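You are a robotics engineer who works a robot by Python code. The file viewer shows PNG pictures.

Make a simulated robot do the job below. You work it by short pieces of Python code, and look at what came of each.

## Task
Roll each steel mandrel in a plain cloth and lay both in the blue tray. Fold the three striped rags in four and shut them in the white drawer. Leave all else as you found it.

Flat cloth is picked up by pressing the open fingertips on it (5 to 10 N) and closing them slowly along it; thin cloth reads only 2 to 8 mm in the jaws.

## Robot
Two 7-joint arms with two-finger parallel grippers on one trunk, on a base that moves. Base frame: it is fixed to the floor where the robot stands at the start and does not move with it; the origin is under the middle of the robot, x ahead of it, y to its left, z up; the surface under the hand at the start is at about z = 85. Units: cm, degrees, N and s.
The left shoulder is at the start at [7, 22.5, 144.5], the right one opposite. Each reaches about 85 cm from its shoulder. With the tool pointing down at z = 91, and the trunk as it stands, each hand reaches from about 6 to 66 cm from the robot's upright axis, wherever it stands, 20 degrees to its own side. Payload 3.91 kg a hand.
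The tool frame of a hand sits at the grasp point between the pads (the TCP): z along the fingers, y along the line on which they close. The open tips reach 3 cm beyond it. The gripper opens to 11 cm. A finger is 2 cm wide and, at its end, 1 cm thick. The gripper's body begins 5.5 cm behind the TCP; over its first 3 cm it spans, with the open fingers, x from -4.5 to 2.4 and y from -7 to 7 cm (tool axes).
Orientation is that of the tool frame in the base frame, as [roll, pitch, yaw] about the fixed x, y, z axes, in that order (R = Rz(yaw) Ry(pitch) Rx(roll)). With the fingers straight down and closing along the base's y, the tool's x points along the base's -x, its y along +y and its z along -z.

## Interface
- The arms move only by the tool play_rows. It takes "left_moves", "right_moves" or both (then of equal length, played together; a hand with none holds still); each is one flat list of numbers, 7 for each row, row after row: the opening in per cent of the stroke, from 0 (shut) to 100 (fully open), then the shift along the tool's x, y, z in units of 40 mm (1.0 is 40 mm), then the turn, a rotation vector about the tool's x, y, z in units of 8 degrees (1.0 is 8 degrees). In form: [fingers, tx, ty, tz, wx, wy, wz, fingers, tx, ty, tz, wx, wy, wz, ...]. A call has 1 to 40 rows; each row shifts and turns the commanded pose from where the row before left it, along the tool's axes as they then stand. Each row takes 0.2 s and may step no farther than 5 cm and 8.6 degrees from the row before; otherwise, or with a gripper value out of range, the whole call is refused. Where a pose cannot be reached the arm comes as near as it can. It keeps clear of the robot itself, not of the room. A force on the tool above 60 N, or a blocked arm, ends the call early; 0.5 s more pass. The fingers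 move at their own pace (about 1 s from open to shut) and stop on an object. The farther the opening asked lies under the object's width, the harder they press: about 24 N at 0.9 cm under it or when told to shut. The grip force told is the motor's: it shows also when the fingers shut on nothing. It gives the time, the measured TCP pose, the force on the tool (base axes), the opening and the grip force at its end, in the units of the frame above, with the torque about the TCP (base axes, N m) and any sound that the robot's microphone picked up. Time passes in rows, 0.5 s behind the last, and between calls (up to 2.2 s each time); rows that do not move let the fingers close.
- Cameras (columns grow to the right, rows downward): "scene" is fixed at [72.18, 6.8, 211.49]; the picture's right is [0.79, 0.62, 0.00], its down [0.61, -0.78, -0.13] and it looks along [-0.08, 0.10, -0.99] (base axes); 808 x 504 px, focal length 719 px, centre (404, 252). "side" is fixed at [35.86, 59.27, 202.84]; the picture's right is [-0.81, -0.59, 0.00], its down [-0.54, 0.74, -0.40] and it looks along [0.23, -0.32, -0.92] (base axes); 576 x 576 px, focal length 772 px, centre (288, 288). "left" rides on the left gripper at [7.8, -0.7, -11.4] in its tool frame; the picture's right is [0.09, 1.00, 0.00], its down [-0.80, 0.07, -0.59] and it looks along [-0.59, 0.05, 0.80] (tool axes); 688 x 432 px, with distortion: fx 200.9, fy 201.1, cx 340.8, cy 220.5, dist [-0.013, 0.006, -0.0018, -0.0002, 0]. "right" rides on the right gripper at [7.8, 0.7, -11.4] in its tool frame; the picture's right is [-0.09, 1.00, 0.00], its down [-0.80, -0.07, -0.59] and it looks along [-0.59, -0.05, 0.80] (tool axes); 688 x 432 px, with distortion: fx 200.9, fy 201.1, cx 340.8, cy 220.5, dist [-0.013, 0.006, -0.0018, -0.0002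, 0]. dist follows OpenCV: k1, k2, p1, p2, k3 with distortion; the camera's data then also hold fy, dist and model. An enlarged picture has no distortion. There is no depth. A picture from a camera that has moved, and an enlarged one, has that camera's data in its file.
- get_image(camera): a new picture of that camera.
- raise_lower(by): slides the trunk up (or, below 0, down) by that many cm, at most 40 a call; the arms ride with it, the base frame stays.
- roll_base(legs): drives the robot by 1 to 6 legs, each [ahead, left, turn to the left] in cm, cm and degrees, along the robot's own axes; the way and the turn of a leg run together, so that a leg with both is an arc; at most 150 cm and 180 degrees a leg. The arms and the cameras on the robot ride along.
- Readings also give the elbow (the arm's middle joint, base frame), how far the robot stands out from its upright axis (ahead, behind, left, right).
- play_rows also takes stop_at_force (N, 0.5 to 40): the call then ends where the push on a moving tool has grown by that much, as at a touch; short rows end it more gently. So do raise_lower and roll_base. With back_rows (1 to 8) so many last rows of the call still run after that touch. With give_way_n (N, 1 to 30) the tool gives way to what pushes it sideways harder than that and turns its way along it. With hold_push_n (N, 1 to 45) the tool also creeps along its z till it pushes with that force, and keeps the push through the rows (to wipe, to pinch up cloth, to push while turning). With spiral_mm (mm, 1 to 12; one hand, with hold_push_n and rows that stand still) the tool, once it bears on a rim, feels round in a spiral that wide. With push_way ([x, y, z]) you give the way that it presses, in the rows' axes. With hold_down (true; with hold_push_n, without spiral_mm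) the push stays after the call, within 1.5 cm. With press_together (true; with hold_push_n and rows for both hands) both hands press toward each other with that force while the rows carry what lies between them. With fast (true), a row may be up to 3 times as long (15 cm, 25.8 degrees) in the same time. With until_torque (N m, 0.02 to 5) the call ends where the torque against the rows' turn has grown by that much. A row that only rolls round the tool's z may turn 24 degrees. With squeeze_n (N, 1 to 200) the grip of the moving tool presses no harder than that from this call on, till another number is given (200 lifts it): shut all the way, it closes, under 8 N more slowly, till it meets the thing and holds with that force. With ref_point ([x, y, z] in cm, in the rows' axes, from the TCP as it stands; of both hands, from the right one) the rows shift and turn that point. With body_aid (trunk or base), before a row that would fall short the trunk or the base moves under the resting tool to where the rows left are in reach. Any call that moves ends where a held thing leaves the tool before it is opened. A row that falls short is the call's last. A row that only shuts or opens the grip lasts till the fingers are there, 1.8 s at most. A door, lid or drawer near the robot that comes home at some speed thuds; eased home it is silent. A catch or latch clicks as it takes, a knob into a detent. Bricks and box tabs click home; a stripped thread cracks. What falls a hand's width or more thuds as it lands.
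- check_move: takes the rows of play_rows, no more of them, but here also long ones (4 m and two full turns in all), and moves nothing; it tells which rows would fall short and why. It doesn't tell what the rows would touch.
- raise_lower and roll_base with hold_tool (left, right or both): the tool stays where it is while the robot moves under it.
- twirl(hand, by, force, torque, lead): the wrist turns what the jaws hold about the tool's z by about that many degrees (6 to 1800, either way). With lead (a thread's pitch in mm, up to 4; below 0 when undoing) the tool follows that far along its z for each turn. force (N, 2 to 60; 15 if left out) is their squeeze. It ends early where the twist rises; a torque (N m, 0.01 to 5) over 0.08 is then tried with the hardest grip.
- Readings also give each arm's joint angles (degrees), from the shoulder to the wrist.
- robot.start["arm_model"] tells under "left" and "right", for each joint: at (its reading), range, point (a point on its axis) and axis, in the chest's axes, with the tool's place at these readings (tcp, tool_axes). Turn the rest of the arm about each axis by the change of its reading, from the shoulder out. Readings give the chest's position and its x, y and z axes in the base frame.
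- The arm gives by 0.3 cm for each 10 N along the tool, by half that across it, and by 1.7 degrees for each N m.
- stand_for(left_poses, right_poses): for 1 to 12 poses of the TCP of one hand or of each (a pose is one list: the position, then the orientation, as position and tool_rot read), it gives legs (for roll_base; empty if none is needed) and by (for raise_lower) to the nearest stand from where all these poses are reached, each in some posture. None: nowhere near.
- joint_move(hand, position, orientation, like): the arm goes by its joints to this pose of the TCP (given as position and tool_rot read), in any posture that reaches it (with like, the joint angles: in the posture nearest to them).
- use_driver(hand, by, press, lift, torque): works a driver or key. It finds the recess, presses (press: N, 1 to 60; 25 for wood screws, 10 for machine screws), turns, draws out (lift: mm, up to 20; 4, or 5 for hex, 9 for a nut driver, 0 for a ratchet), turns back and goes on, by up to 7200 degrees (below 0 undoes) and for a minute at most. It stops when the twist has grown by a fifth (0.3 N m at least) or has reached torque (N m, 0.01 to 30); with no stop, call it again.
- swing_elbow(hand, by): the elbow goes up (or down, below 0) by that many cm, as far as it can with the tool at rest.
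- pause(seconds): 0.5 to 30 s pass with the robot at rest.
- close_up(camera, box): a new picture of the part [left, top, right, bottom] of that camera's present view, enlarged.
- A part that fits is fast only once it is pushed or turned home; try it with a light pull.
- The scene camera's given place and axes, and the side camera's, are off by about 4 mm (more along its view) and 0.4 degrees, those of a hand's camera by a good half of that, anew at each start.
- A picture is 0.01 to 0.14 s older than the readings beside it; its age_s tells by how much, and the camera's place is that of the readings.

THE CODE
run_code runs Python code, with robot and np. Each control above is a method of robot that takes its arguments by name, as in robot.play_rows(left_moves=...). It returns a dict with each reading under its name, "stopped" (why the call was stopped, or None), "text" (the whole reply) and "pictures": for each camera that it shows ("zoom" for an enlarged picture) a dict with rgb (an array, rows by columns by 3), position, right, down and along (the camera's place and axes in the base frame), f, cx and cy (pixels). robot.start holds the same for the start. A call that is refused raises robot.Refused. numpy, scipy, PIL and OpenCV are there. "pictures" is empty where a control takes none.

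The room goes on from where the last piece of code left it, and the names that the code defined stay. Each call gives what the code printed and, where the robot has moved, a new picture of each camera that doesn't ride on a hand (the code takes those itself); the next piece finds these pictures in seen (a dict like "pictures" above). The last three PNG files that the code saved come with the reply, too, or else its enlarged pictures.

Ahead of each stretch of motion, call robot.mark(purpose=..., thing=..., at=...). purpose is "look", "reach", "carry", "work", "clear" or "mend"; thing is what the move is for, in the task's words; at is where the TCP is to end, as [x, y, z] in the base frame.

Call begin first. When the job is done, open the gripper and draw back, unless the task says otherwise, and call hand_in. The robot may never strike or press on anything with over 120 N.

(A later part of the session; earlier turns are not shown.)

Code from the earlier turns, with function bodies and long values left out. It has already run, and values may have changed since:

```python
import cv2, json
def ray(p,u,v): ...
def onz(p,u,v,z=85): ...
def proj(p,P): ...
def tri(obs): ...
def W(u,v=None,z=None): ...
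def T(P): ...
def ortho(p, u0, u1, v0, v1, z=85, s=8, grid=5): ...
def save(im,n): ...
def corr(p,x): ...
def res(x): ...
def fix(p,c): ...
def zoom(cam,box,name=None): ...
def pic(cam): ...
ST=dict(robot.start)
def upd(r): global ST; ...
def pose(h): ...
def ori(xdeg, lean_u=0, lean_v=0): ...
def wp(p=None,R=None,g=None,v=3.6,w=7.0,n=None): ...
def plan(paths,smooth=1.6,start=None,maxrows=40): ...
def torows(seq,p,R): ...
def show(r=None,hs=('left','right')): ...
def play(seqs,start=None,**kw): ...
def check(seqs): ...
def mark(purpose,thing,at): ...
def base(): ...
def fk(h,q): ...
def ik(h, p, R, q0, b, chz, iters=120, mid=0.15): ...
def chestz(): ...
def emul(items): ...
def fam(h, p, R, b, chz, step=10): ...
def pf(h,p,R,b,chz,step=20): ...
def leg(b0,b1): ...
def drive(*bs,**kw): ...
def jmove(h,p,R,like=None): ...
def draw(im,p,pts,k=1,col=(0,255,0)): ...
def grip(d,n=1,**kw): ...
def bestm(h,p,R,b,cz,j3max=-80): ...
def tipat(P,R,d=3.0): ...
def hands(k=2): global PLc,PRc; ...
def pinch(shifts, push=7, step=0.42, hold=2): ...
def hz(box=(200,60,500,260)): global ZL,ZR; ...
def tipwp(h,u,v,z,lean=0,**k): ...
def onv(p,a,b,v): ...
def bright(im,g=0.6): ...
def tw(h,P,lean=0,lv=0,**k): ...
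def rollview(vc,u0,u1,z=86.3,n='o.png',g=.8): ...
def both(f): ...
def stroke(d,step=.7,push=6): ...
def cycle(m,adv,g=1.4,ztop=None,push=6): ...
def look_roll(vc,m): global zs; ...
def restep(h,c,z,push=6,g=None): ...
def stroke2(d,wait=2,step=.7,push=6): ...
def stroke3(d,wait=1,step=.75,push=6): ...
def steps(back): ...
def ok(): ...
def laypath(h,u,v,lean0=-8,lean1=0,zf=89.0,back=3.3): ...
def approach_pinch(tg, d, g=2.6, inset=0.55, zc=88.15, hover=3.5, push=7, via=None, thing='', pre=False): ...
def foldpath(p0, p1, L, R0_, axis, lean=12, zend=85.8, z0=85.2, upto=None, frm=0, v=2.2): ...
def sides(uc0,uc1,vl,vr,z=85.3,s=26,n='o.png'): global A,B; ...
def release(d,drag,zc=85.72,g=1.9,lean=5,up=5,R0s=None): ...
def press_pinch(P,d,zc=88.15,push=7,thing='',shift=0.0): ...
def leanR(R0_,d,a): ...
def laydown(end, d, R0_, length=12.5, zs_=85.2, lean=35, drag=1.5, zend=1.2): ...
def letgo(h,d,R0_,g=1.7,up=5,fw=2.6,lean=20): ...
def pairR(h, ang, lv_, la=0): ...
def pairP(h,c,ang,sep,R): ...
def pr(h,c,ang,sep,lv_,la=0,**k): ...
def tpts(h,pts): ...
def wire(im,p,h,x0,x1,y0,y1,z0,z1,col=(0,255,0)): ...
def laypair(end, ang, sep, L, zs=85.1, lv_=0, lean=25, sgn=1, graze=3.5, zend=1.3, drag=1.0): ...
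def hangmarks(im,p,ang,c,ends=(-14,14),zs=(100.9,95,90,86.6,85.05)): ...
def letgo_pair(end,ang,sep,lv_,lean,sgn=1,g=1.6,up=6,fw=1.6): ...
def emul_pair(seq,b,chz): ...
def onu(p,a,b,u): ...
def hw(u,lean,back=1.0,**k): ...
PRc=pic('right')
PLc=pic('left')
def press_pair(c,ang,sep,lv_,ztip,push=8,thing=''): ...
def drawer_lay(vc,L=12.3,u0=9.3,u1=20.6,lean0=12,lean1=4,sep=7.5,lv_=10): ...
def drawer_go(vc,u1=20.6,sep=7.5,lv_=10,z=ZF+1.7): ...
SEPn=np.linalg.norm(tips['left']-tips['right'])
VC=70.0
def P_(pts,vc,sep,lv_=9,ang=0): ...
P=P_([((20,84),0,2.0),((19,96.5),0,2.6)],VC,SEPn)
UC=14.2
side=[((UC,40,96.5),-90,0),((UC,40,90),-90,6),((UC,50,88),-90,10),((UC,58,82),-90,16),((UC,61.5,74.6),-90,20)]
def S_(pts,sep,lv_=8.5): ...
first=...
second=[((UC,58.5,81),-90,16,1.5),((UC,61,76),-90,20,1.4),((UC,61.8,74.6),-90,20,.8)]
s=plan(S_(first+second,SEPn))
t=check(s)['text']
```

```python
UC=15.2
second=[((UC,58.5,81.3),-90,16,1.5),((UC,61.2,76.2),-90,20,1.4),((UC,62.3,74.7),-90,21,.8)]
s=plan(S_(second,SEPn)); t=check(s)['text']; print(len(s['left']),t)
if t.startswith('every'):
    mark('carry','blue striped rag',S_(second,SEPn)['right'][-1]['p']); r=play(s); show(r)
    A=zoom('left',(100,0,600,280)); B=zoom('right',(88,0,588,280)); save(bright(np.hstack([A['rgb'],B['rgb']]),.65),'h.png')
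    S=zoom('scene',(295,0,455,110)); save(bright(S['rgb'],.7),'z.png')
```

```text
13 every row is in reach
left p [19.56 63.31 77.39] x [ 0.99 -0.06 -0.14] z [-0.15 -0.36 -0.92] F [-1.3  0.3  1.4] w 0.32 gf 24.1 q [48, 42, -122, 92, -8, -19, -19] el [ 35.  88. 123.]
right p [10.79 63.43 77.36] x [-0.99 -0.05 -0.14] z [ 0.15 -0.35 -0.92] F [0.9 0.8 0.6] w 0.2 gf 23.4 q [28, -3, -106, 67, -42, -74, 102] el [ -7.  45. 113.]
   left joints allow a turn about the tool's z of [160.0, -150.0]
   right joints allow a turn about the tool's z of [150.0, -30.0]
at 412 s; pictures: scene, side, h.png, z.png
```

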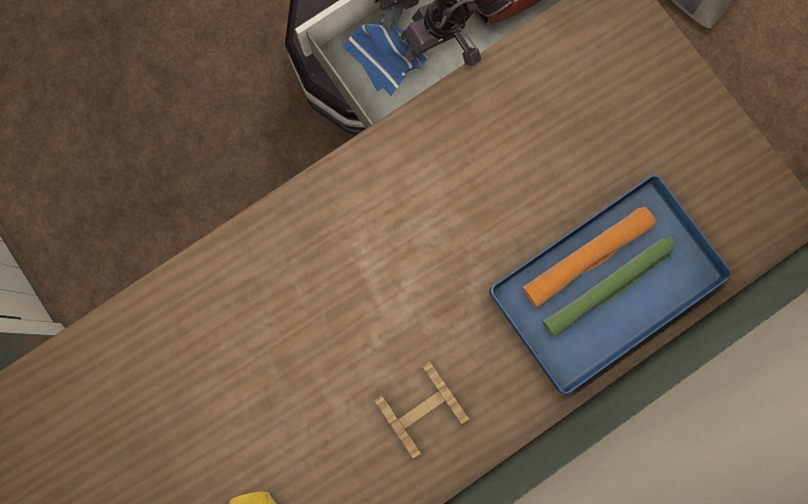

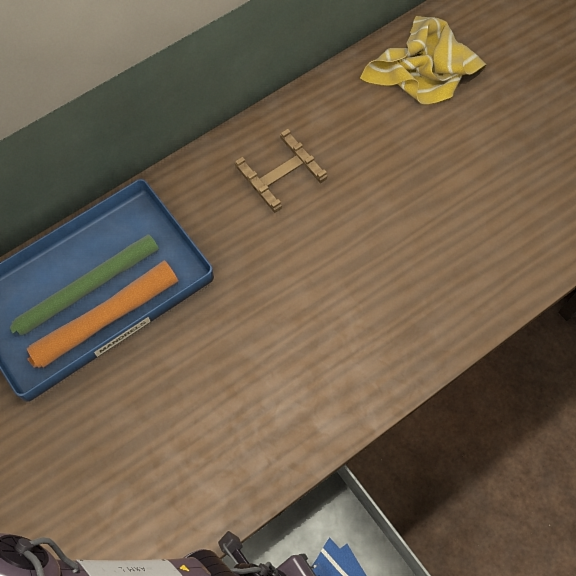

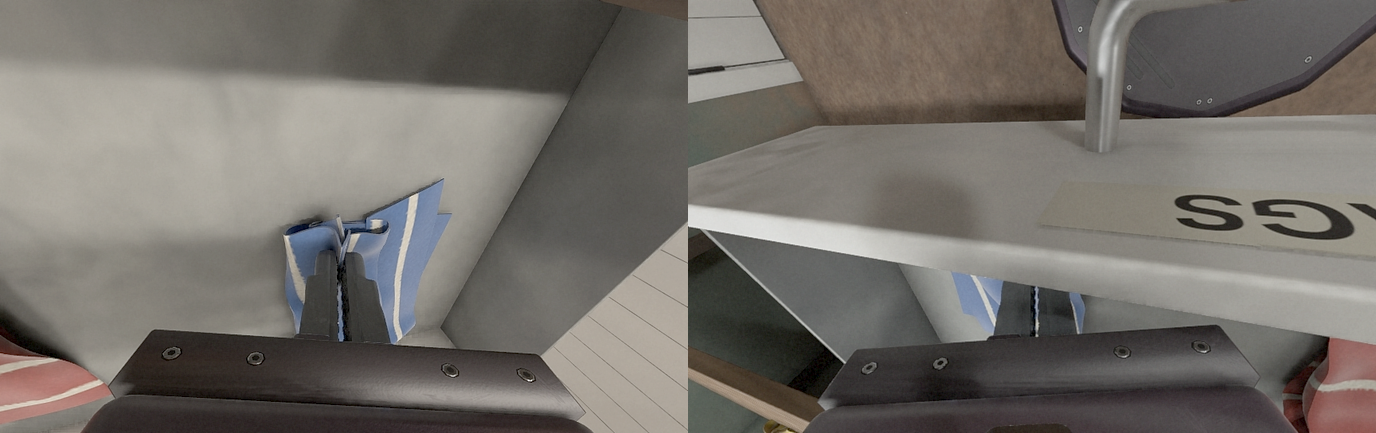

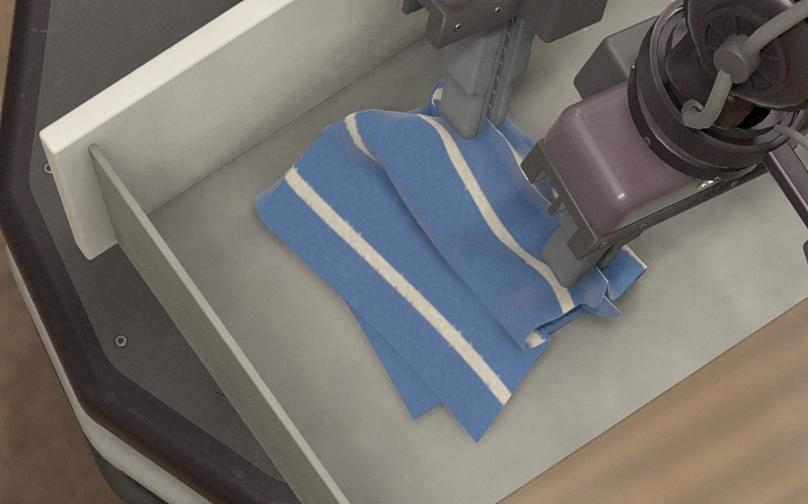

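```python
for la in (21,12,5):
  for ve in (69,74.5):
    pts=[((UC,64.5,77.5),-90,18,1.2),((UC,ve-3,77),-90,(la+18)/2,1.3),((UC,ve,74.6),-90,la,1.0)]
    s=plan(S_(pts,SEPn)); print(la,ve,check(s)['text'][:260])
```

```text
21 69 right hand would fall short: row 10 (row 10: the arm would meet the robot's body; short by 0.4 cm and 0.0 degrees; the last pose is in reach with the trunk moved by -5.0 cm; with body_aid the robot looks for a place from which the rows are in reach)
21 74.5 right hand would fall short: row 9, 10, 11, 12, 13, 14 (row 9: the arm would meet the robot's body; short by 1.3 cm and 0.0 degrees; no clear posture reaches the last pose from here; it does with the base 0.0 cm ahead and 10.0 to the left; it does with the too
12 69 every row is in reach
12 74.5 right hand would fall short: row 12, 13 (row 12: the arm would meet the robot's body; short by 1.0 cm and 1.0 degrees; the last pose is in reach with the trunk moved by -5.0 cm; with body_aid the robot looks for a place from which the rows are in reach)
5 69 every row is in reach
5 74.5 every row is in reach
at 412 s; pictures: scene, side
```

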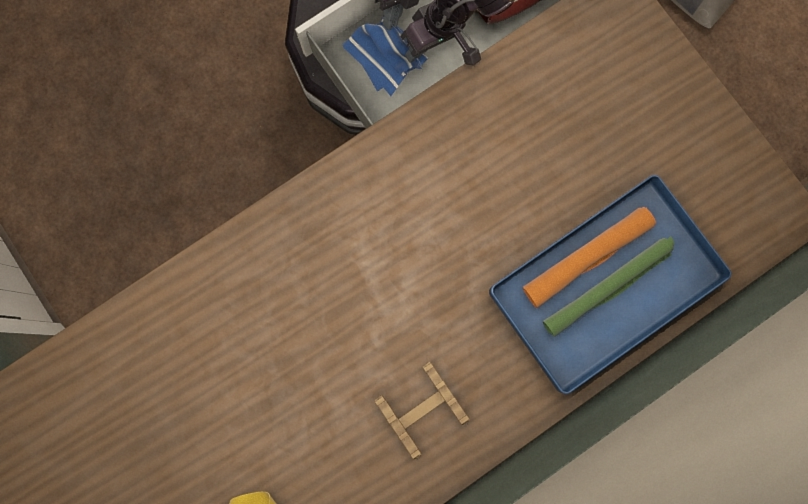

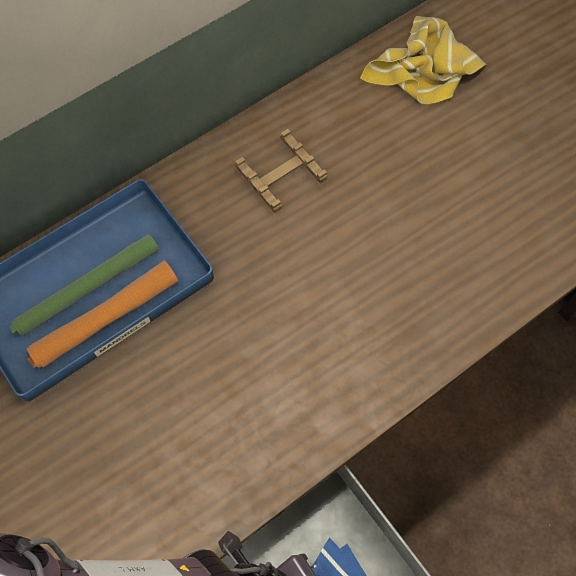

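```python
pts=[((UC,64.5,78),-90,18,1.2),((UC,70,77.3),-90,12,1.3)]
s=plan(S_(pts,SEPn)); t=check(s)['text']; print(t)
if t.startswith('every'):
    mark('mend','blue striped rag',(10.8,75,77.5)); r=play(s); show(r)
    A=zoom('left',(150,20,550,260)); save(bright(A['rgb'],.65),'h.png')
    S=zoom('scene',(335,0,495,100)); save(bright(S['rgb'],.7),'z.png')
```

```text
every row is in reach
left p [19.62 70.57 80.19] x [ 0.99 -0.03 -0.15] z [-0.15 -0.21 -0.97] F [-0.7  0.3  1.3] w 0.32 gf 23.9 q [52, 52, -124, 103, -17, -23, -17] el [ 36.  92. 127.]
right p [10.81 70.67 80.23] x [-0.99 -0.03 -0.15] z [ 0.15 -0.21 -0.97] F [ 1.1 -0.8 -0.7] w 0.2 gf 24.0 q [24, -6, -103, 70, -44, -73, 103] el [ -7.  47. 113.]
   left joints allow a turn about the tool's z of [160.0, -150.0]
   right joints allow a turn about the tool's z of [150.0, 0.0]
at 415 s; pictures: scene, side, h.png, z.png
```

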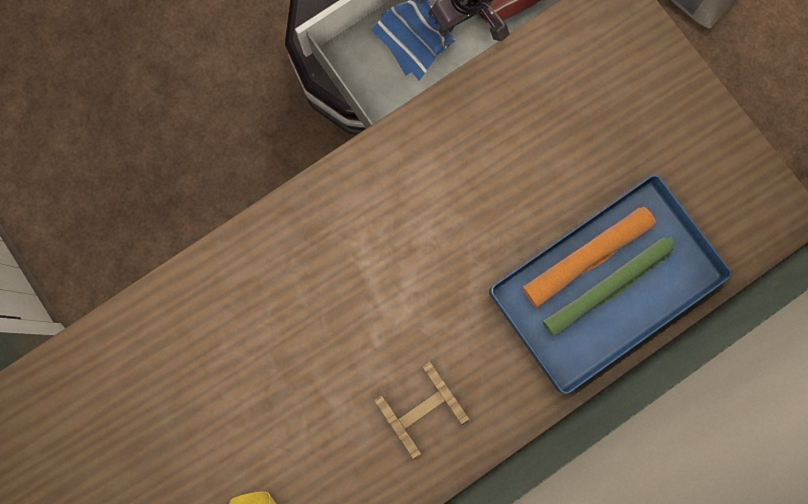

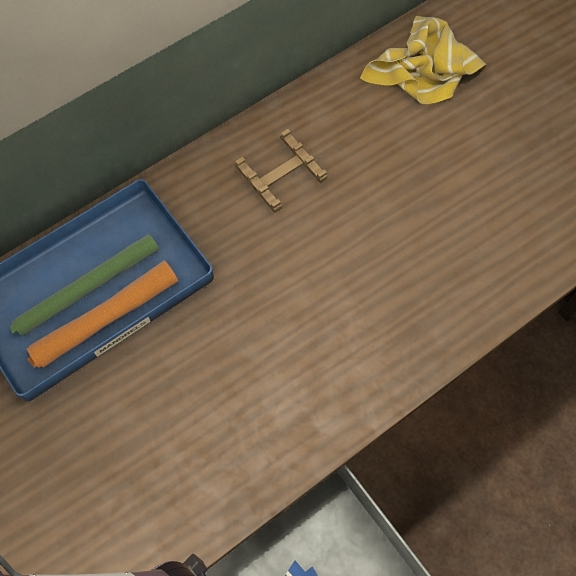

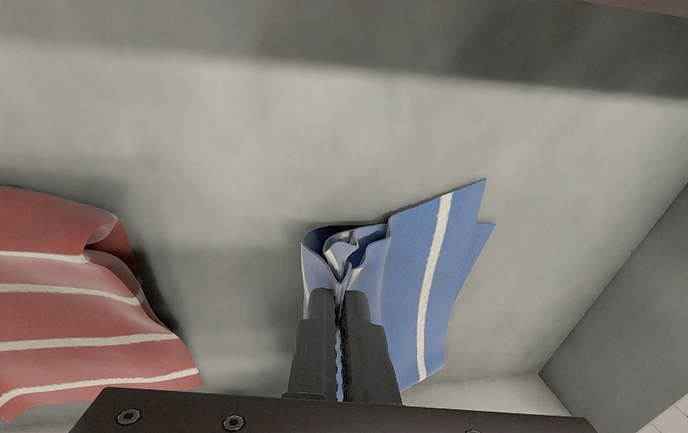

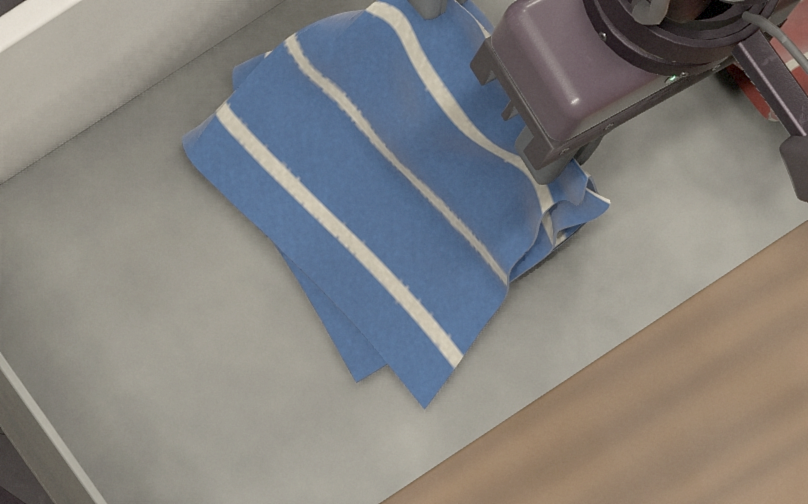

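```python
for n,px,z in (('bottom spine corner',(236,70),73.2),('top spine corner',(185,147),73.8),('inner top hem',(357,381),72.9),('outer top hem',(426,408),72.9)): print(n,T(onz(S,*px,z)).round(1))
B=zoom('right',(180,20,560,260)); A=zoom('left',(280,110,440,210)); save(bright(np.hstack([A['rgb'],cv2.resize(B['rgb'],A['rgb'].shape[1::-1])]),.6),'h.png')
```

```text
bottom spine corner [ 7.7 62.9 73.2]
top spine corner [ 9.5 59.2 73.8]
inner top hem [21.2 59.5 72.9]
outer top hem [23.7 61.2 72.9]
at 415 s; pictures: h.png
```

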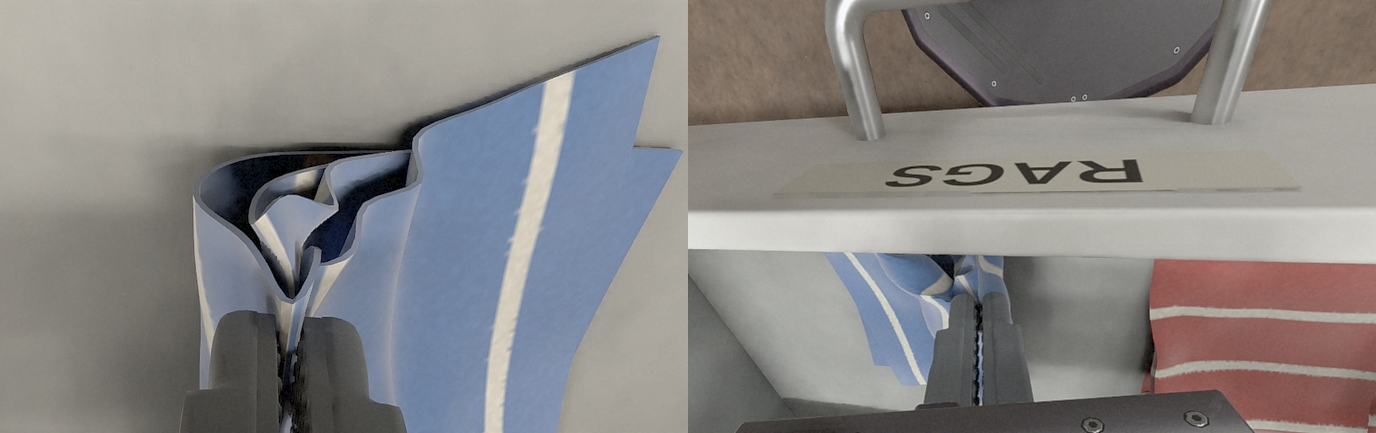

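```python
pts=[((UC,68,81.8),-90,14,1.3),((UC,70.5,80.6),-90,14,1.2),((UC,73.6,77),-90,13,1.3),((UC,75,74.6),-90,12,.9)]
s=plan(S_(pts,SEPn)); t=check(s)['text']; print(t)
mark('mend','blue striped rag',(10.8,75.6,77.5))
r=play(s,body_aid='trunk'); show(r); print(chestz())
A=zoom('left',(200,60,520,260)); save(bright(A['rgb'],.65),'h.png')
S=zoom('scene',(355,0,515,100)); save(bright(S['rgb'],.7),'z.png')
```

```text
right hand would fall short: row 12, 13, 14 (row 12: the arm would meet the robot's body; short by 1.0 cm and 0.0 degrees; the last pose is in reach with the trunk moved by -5.0 cm; with body_aid the robot looks for a place from which the rows are in reach)
left p [19.53 75.61 77.48] x [ 0.99 -0.03 -0.14] z [-0.15 -0.21 -0.97] F [-2.1  0.4  2.4] w 0.32 gf 24.2 q [50, 62, -124, 110, -14, -24, -25] el [ 35.  97. 124.]
right p [10.73 75.6  77.5 ] x [-0.99 -0.03 -0.14] z [ 0.15 -0.21 -0.97] F [ 1.7 -1.1  0.6] w 0.2 gf 24.3 q [14, -6, -100, 72, -8, -82, 66] el [-11.  50. 106.]
   left joints allow a turn about the tool's z of [150.0, -150.0]
   right joints allow a turn about the tool's z of [60.0, 0.0]
   moved under the tool (ahead, left, up) [0.0, 0.0, -5.0]
135.08
at 421 s; pictures: scene, side, h.png, z.png
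```

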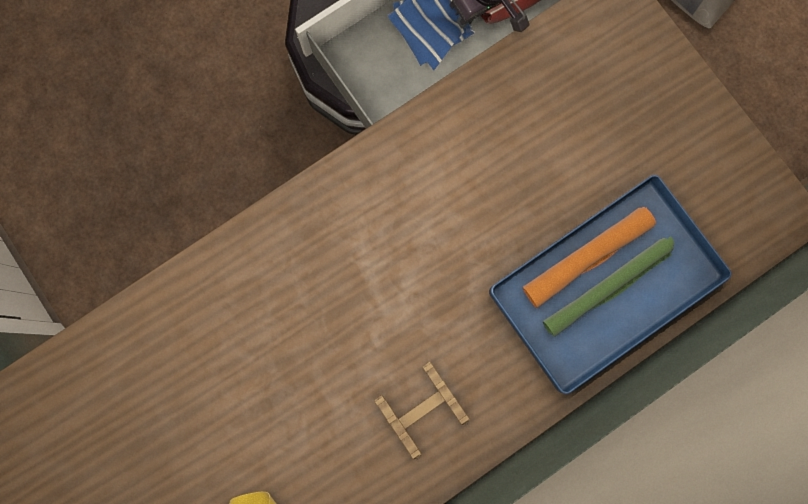

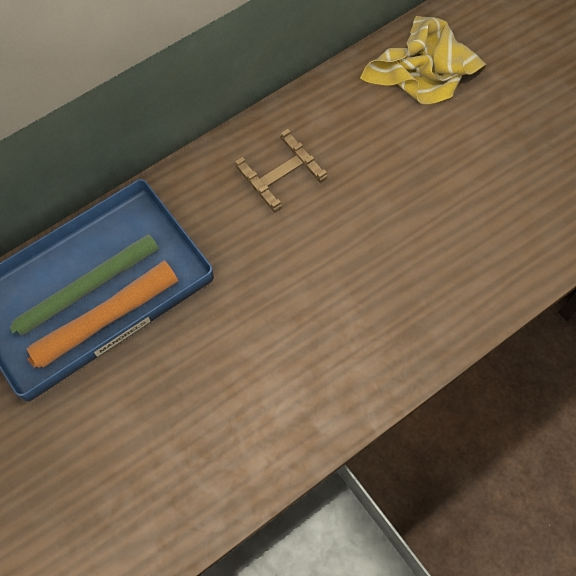

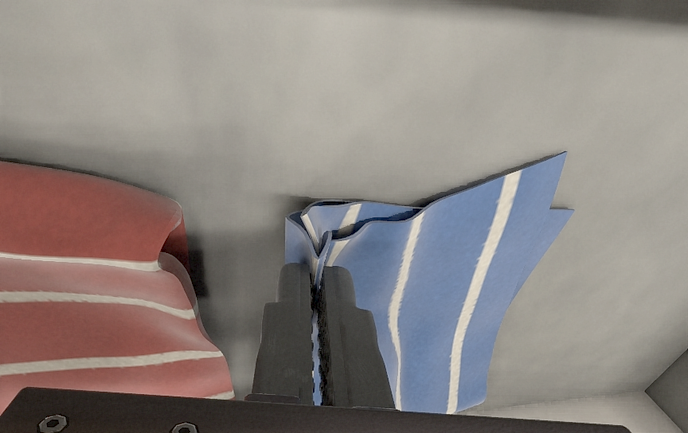

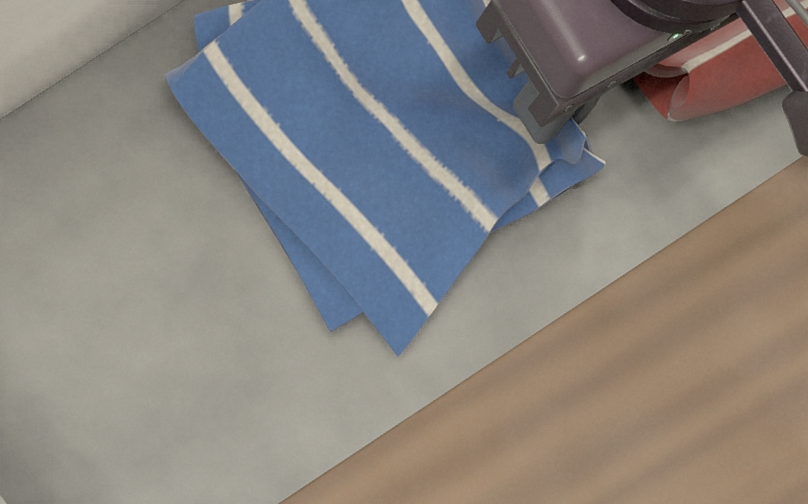

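```python
P=both(lambda h:[pr(h,(UC,75.1,74.6),-90,SEPn,8.5,-11,g=1.3,n=2),pr(h,(UC,75.4,74.9),-90,SEPn,8.5,-9,g=1.9,n=2),pr(h,(UC,76.3,77),-90,SEPn,8.5,-3,v=1.0,w=4),pr(h,(UC,76,81),-90,SEPn+.5,8.5,0,v=1.8),
   pr(h,(UC+1,68,91),-70,13,7,0,g=3.0),pr(h,(17,52,96),-42,21,0,0,g=3.6)])
s=plan(P); t=check(s)['text']; print(t,len(s['left']))
if t.startswith('every'):
    mark('clear','blue striped rag',P['right'][-1]['p']); r=play(s); show(r)
    hands(1)
    S=zoom('scene',(355,0,555,100)); save(bright(S['rgb'],.7),'z.png')
    save(bright(np.hstack([ortho(S,2,32,56,86,z=73.3,s=22,grid=2),ortho(PRc,2,32,56,96,z=73.3,s=22,grid=2)]),.7),'o.png')
```

```text
right hand would fall short: row 14, 15, 16, 17, 18, 19, 20, 21 (row 14: the arm would meet the robot's body; short by 0.6 cm and 1.0 degrees; another posture of the arm reaches the last pose; with body_aid the robot looks for a place from which the rows are in reach) 21
at 421 s; pictures: scene, side
```

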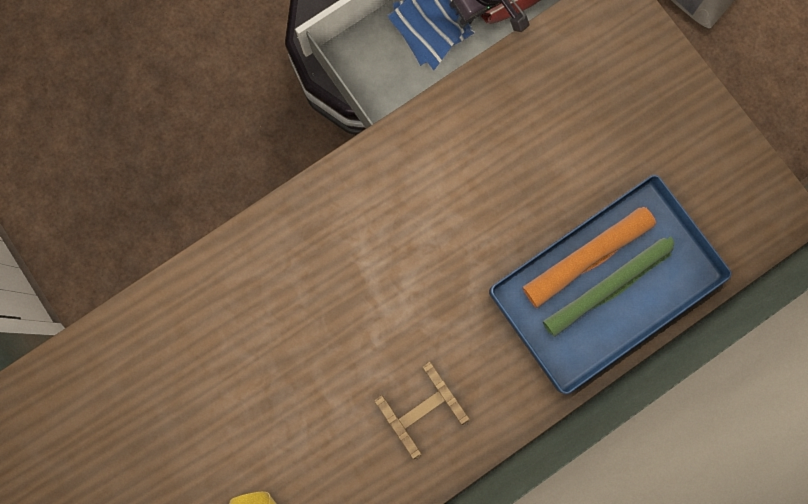

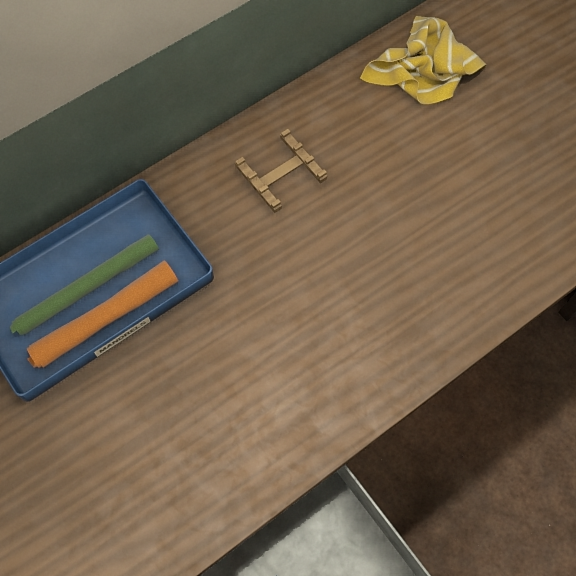

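```python
rel=both(lambda h:[pr(h,(UC,75.1,74.6),-90,SEPn,8.5,-11,g=1.3,n=2),pr(h,(UC,75.4,74.9),-90,SEPn,8.5,-9,g=1.9,n=2),pr(h,(UC,76.3,77),-90,SEPn,8.5,-3,v=1.0,w=4),pr(h,(UC,76,80.5),-90,SEPn+.5,8.5,0,v=1.8)])
opts={'a':[((UC+1,64,86),-80,11,7,0),((17,52,92),-50,18,3,0),((20,46,96),-42,21,0,0)],
 'b':[((UC+2,70,86),-60,11,7,0),((19,56,90),-42,18,3,0),((20,48,96),-42,21,0,0)],
 'c':[((UC+1,72,88),-70,11,7,8),((19,56,92),-42,18,3,8),((20,48,96),-42,21,0,0)],
 'd':[((UC+2,74,88),-60,12,7,0),((24,62,92),-42,18,3,0),((26,52,96),-42,21,0,0)]}
for k,o in opts.items():
    s=plan(both(lambda h:rel[h]+[pr(h,*a,g=3.6) for a in o])); print(k,len(s['left']),check(s)['text'][:200])
```

```text
a 22 every row is in reach
b 23 every row is in reach
c 22 every row is in reach
d 23 right hand would fall short: row 15, 16, 17, 18, 19, 20, 21, 22, 23 (row 15: the arm would meet the robot's body; short by 1.9 cm and 2.0 degrees; another posture of the arm reaches the last pose; wit
at 421 s; pictures: scene, side
```

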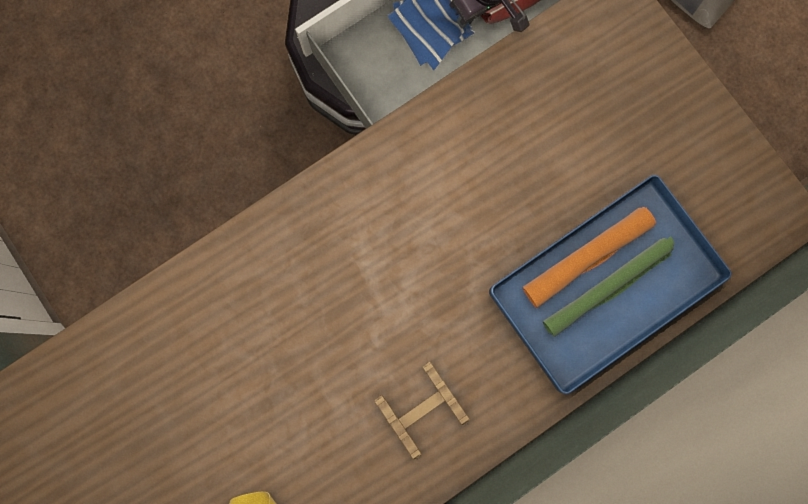

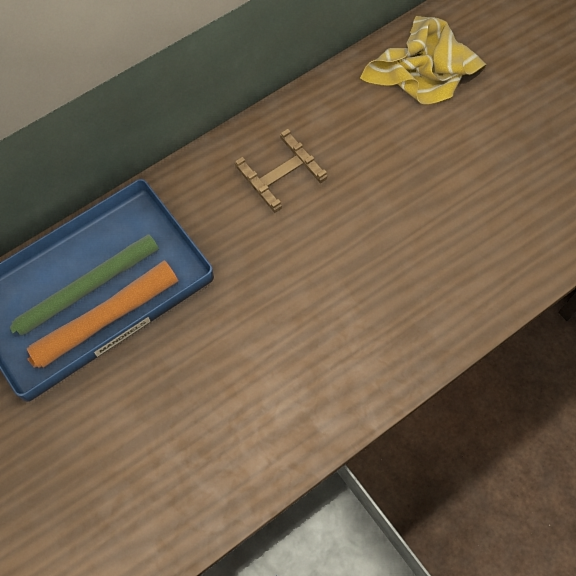

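```python
P=both(lambda h:rel[h]+[pr(h,*a,g=3.6) for a in opts['a']]); s=plan(P)
mark('clear','blue striped rag',P['right'][-1]['p']); r=play(s); show(r); print(chestz(),ST['stands out'])
hands(1)
S=zoom('scene',(355,0,555,100)); save(bright(S['rgb'],.7),'z.png')
save(bright(np.hstack([ortho(S,2,32,56,86,z=73.3,s=22,grid=2),ortho(PRc,2,32,56,96,z=73.3,s=22,grid=2)]),.7),'o.png')
```

```text
left p [27.09 53.76 98.98] x [0.67 0.75 0.  ] z [-0.  0. -1.] F [-0.5  0.8 -0.5] w 3.62 gf 0.0 q [90, 31, -109, 109, -72, -6, 76] el [ 39.  78. 134.]
right p [12.93 38.14 98.99] x [-0.67 -0.74  0.  ] z [-0.  0. -1.] F [-0.6  1.1  0.8] w 3.71 gf 0.1 q [0, 5, -24, 117, 10, -115, -74] el [-19.  48. 105.]
   left joints allow a turn about the tool's z of [260.0, -100.0]
   right joints allow a turn about the tool's z of [30.0, -110.0]
134.8 [46.0, 26.0, 43.0, 31.0]
at 427 s; pictures: scene, side, r.png, z.png, o.png
```

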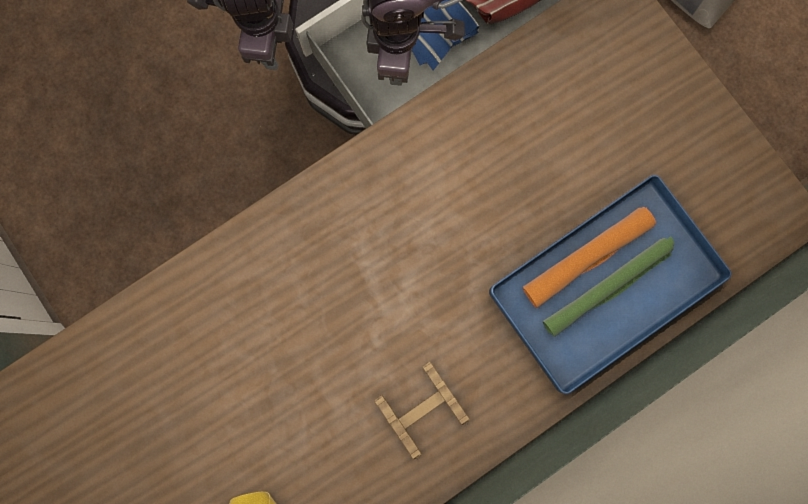

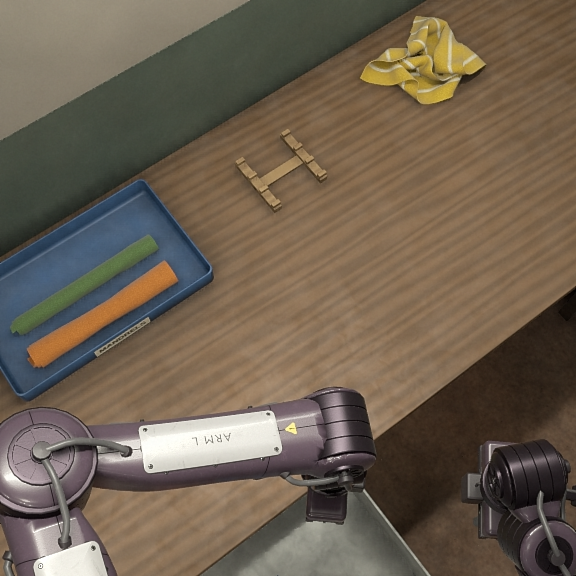

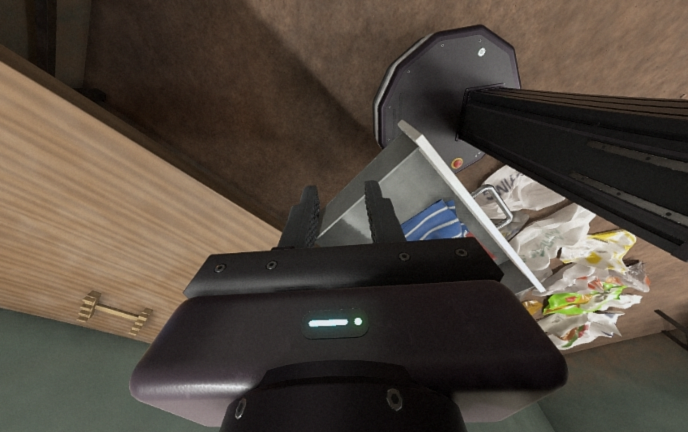

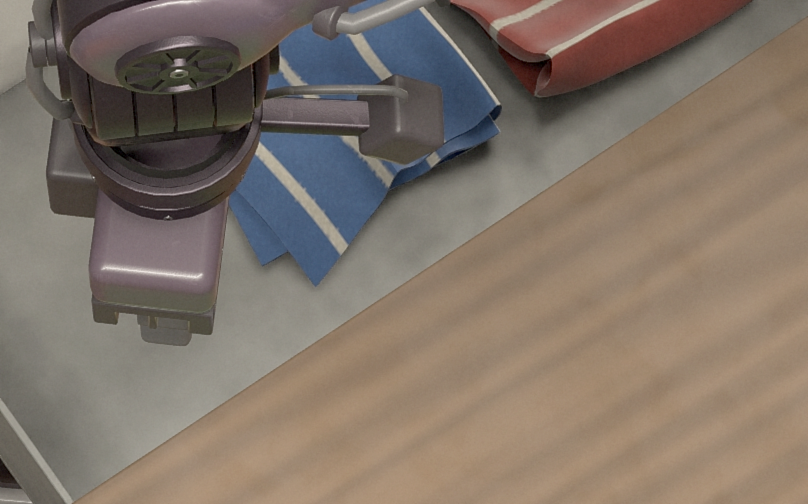

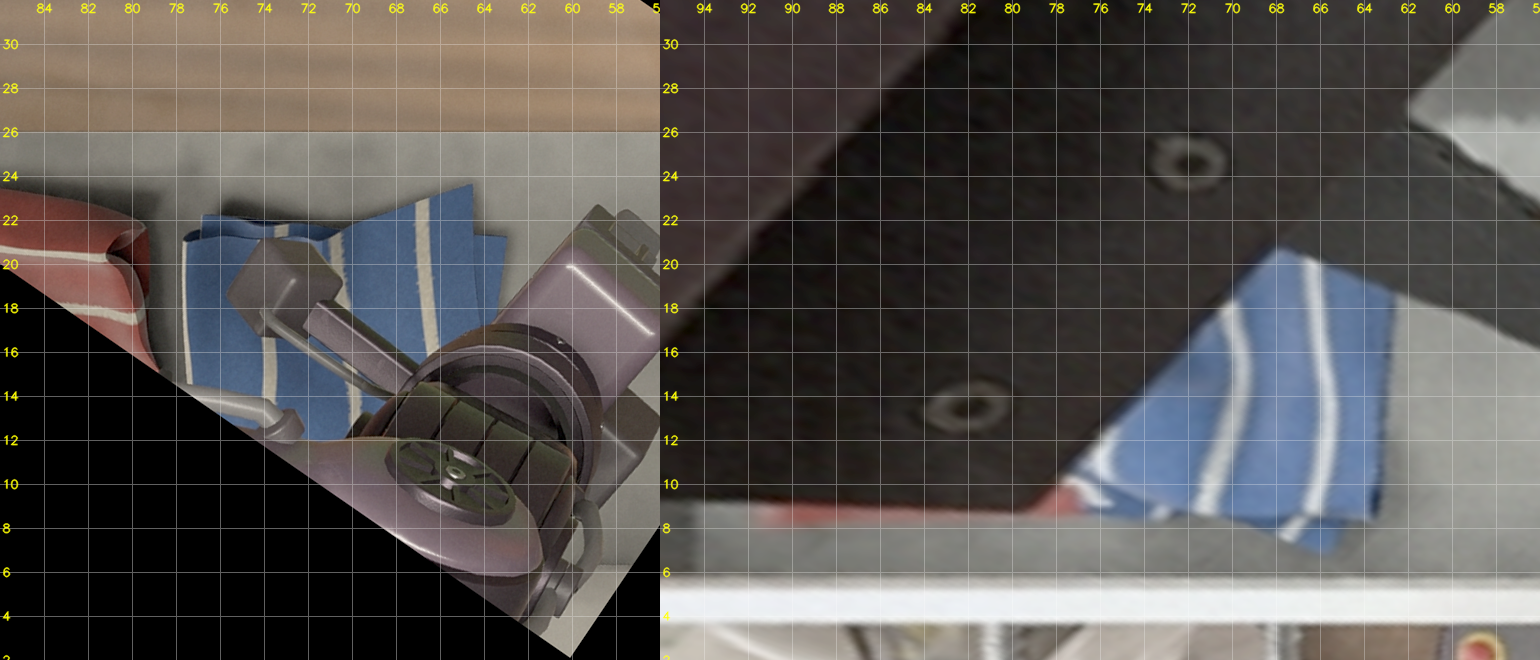

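```python
Y=zoom('side',(356,0,492,120)); save(cv2.resize(Y['rgb'],None,fx=1.8,fy=1.8,interpolation=cv2.INTER_CUBIC),'z.png')
save(ortho(Y,68,92,-26,4,z=85.6,s=36,grid=2),'o.png')
A=zoom('left',(380,150,688,400),'z2.png')
```

```text
at 427 s; pictures: z.png, o.png, z2.png
```

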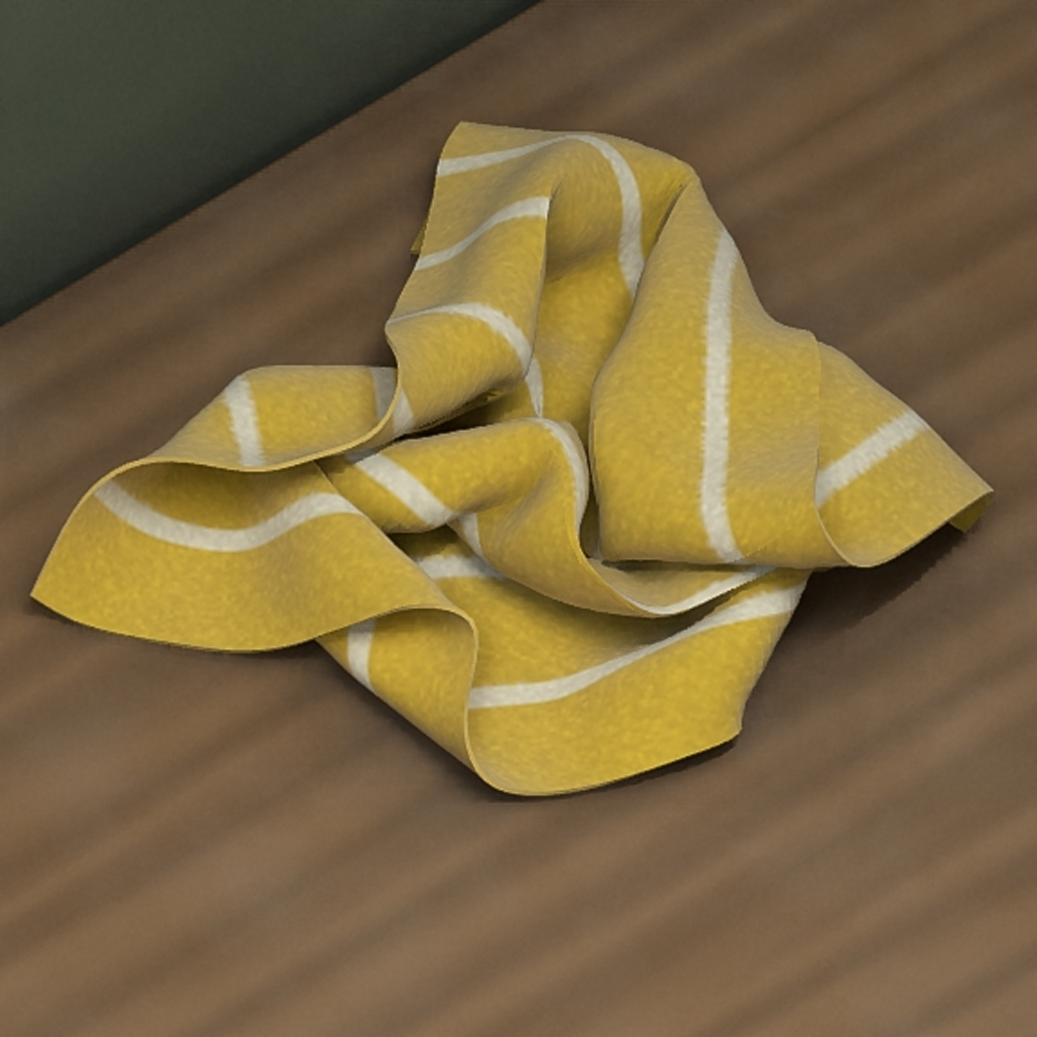

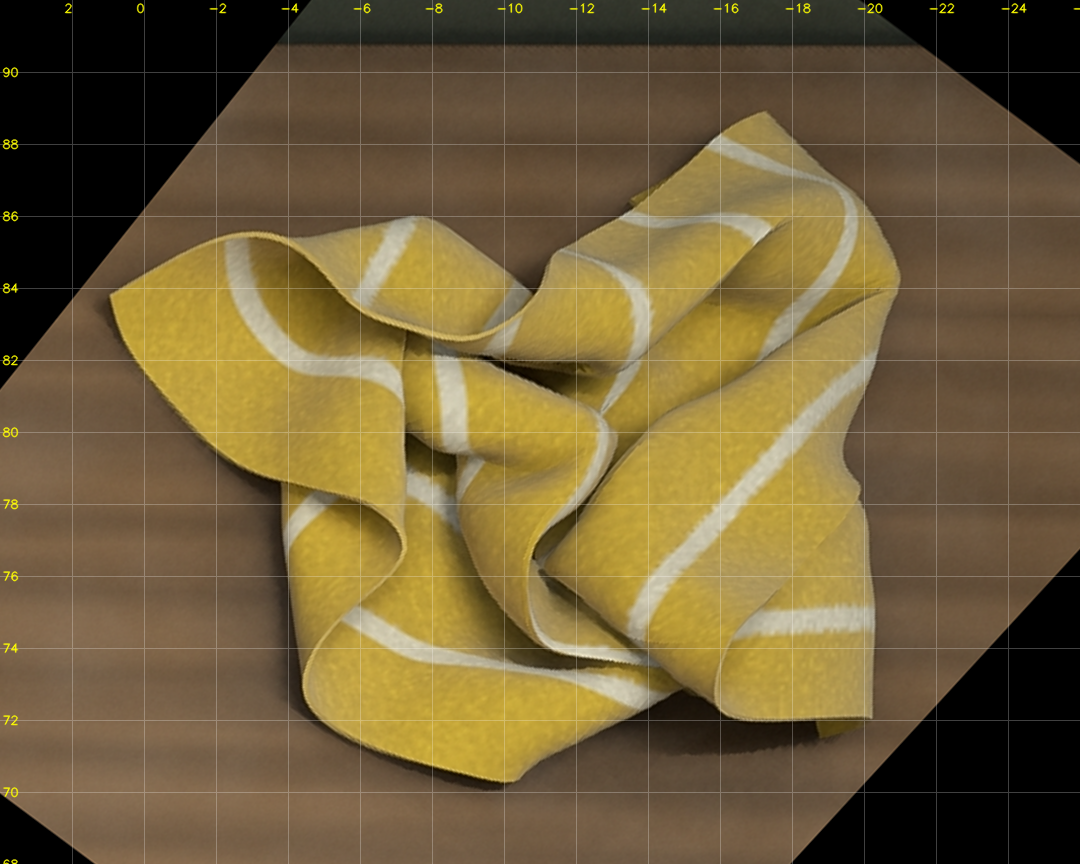

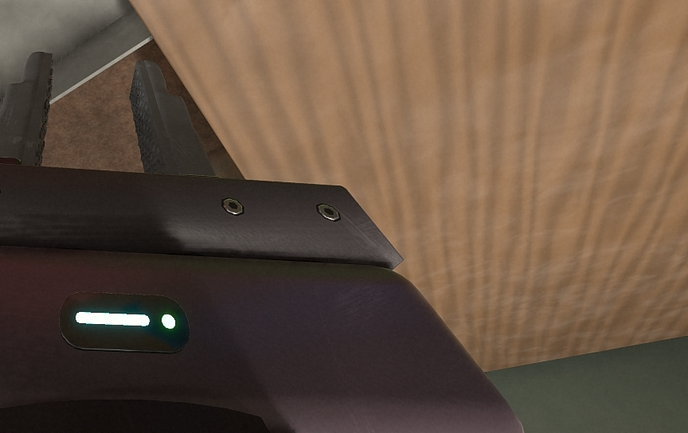

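```python
mark('reach','yellow striped rag',(71.5,-8,88.2))
drive((-7,28,-25),(26,6,-15)); show(); print(chestz())
RA=ori(45,-12); RE=ori(250,-5)
pA=tipat((80.5,2.5,94),RA); pE=tipat((66.5,-11,92),RE)
pf('right',pE,RE,base(),chestz(),step=20)
print(check(plan({'left':[wp(pA,RA)]}))['text'][:200])
```

```text
base [ 25.66   6.03 -15.3 ] stands out [46.0, 26.0, 43.0, 31.0] None
left p [67.4   4.83 98.95] x [0.29 0.96 0.  ] z [-0.  0. -1.] F [-0.   0.1  0.3] w 3.62 gf 0.0 q [90, 31, -109, 109, -72, -6, 76] el [ 68.  32. 134.]
right p [ 61.05 -15.3   99.  ] x [-0.3  -0.95  0.  ] z [-0.  0. -1.] F [ 1.2 -0.4 -0.1] w 3.71 gf 0.1 q [0, 5, -24, 117, 10, -115, -74] el [ 28. -20. 105.]
134.8
right [ 66.23853277 -11.          94.98858409] [ 25.65675243   6.03258274 -15.3       ] 134.8
     [ 62  25 -80  93 -86 -29  70] [ 48. -35. 122.] -2
     [  77   24 -100   96  -73  -17   76] [ 50. -35. 128.] 11
     [  93   19 -120   99  -59   -6   84] [ 52. -33. 135.] 25
     [ 108    7 -140  102  -39    4   96] [ 54. -27. 142.] 7
every row is in reach
at 432 s; pictures: scene, side
```

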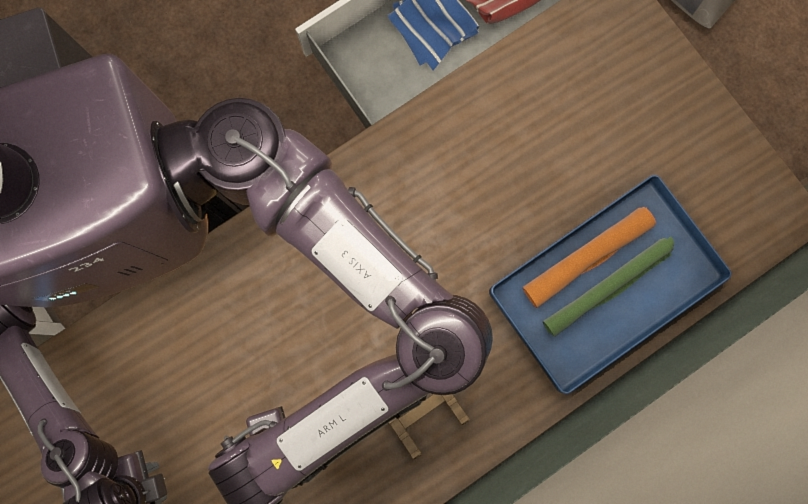

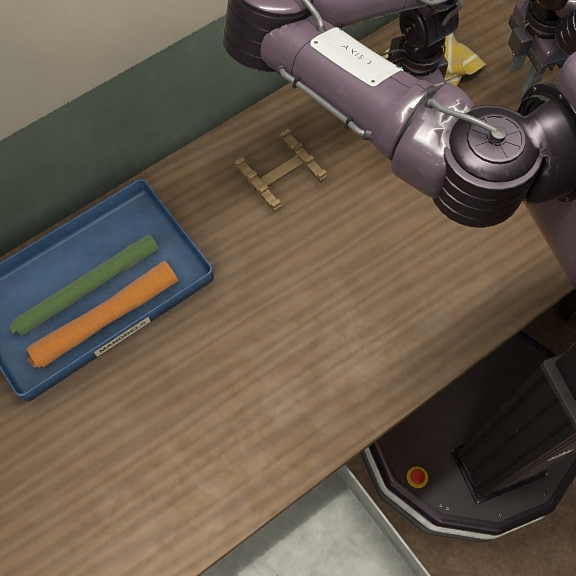

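```python
hands(1)
def zbox(cam,p,pts,m=12):
    a=proj(p,W(np.array(pts,float))); x0,y0=a.min(0)-m; x1,y1=a.max(0)+m; H,Wd=p['rgb'].shape[:2]
    return zoom(cam,(max(0,x0),max(0,y0),min(Wd,x1),min(H,y1)))
ybox=[(u,v,z) for u in (70,88) for v in (-21,1) for z in (85,89)]
YR=zbox('right',PRc,ybox,4); YL=zbox('left',PLc,ybox,4)
save(cv2.resize(bright(YR['rgb'],.8),None,fx=1.7,fy=1.7,interpolation=cv2.INTER_CUBIC),'r.png'); save(cv2.resize(bright(YL['rgb'],.8),None,fx=1.7,fy=1.7,interpolation=cv2.INTER_CUBIC),'l.png')
```

```text
at 432 s; pictures: r.png, l.png
```

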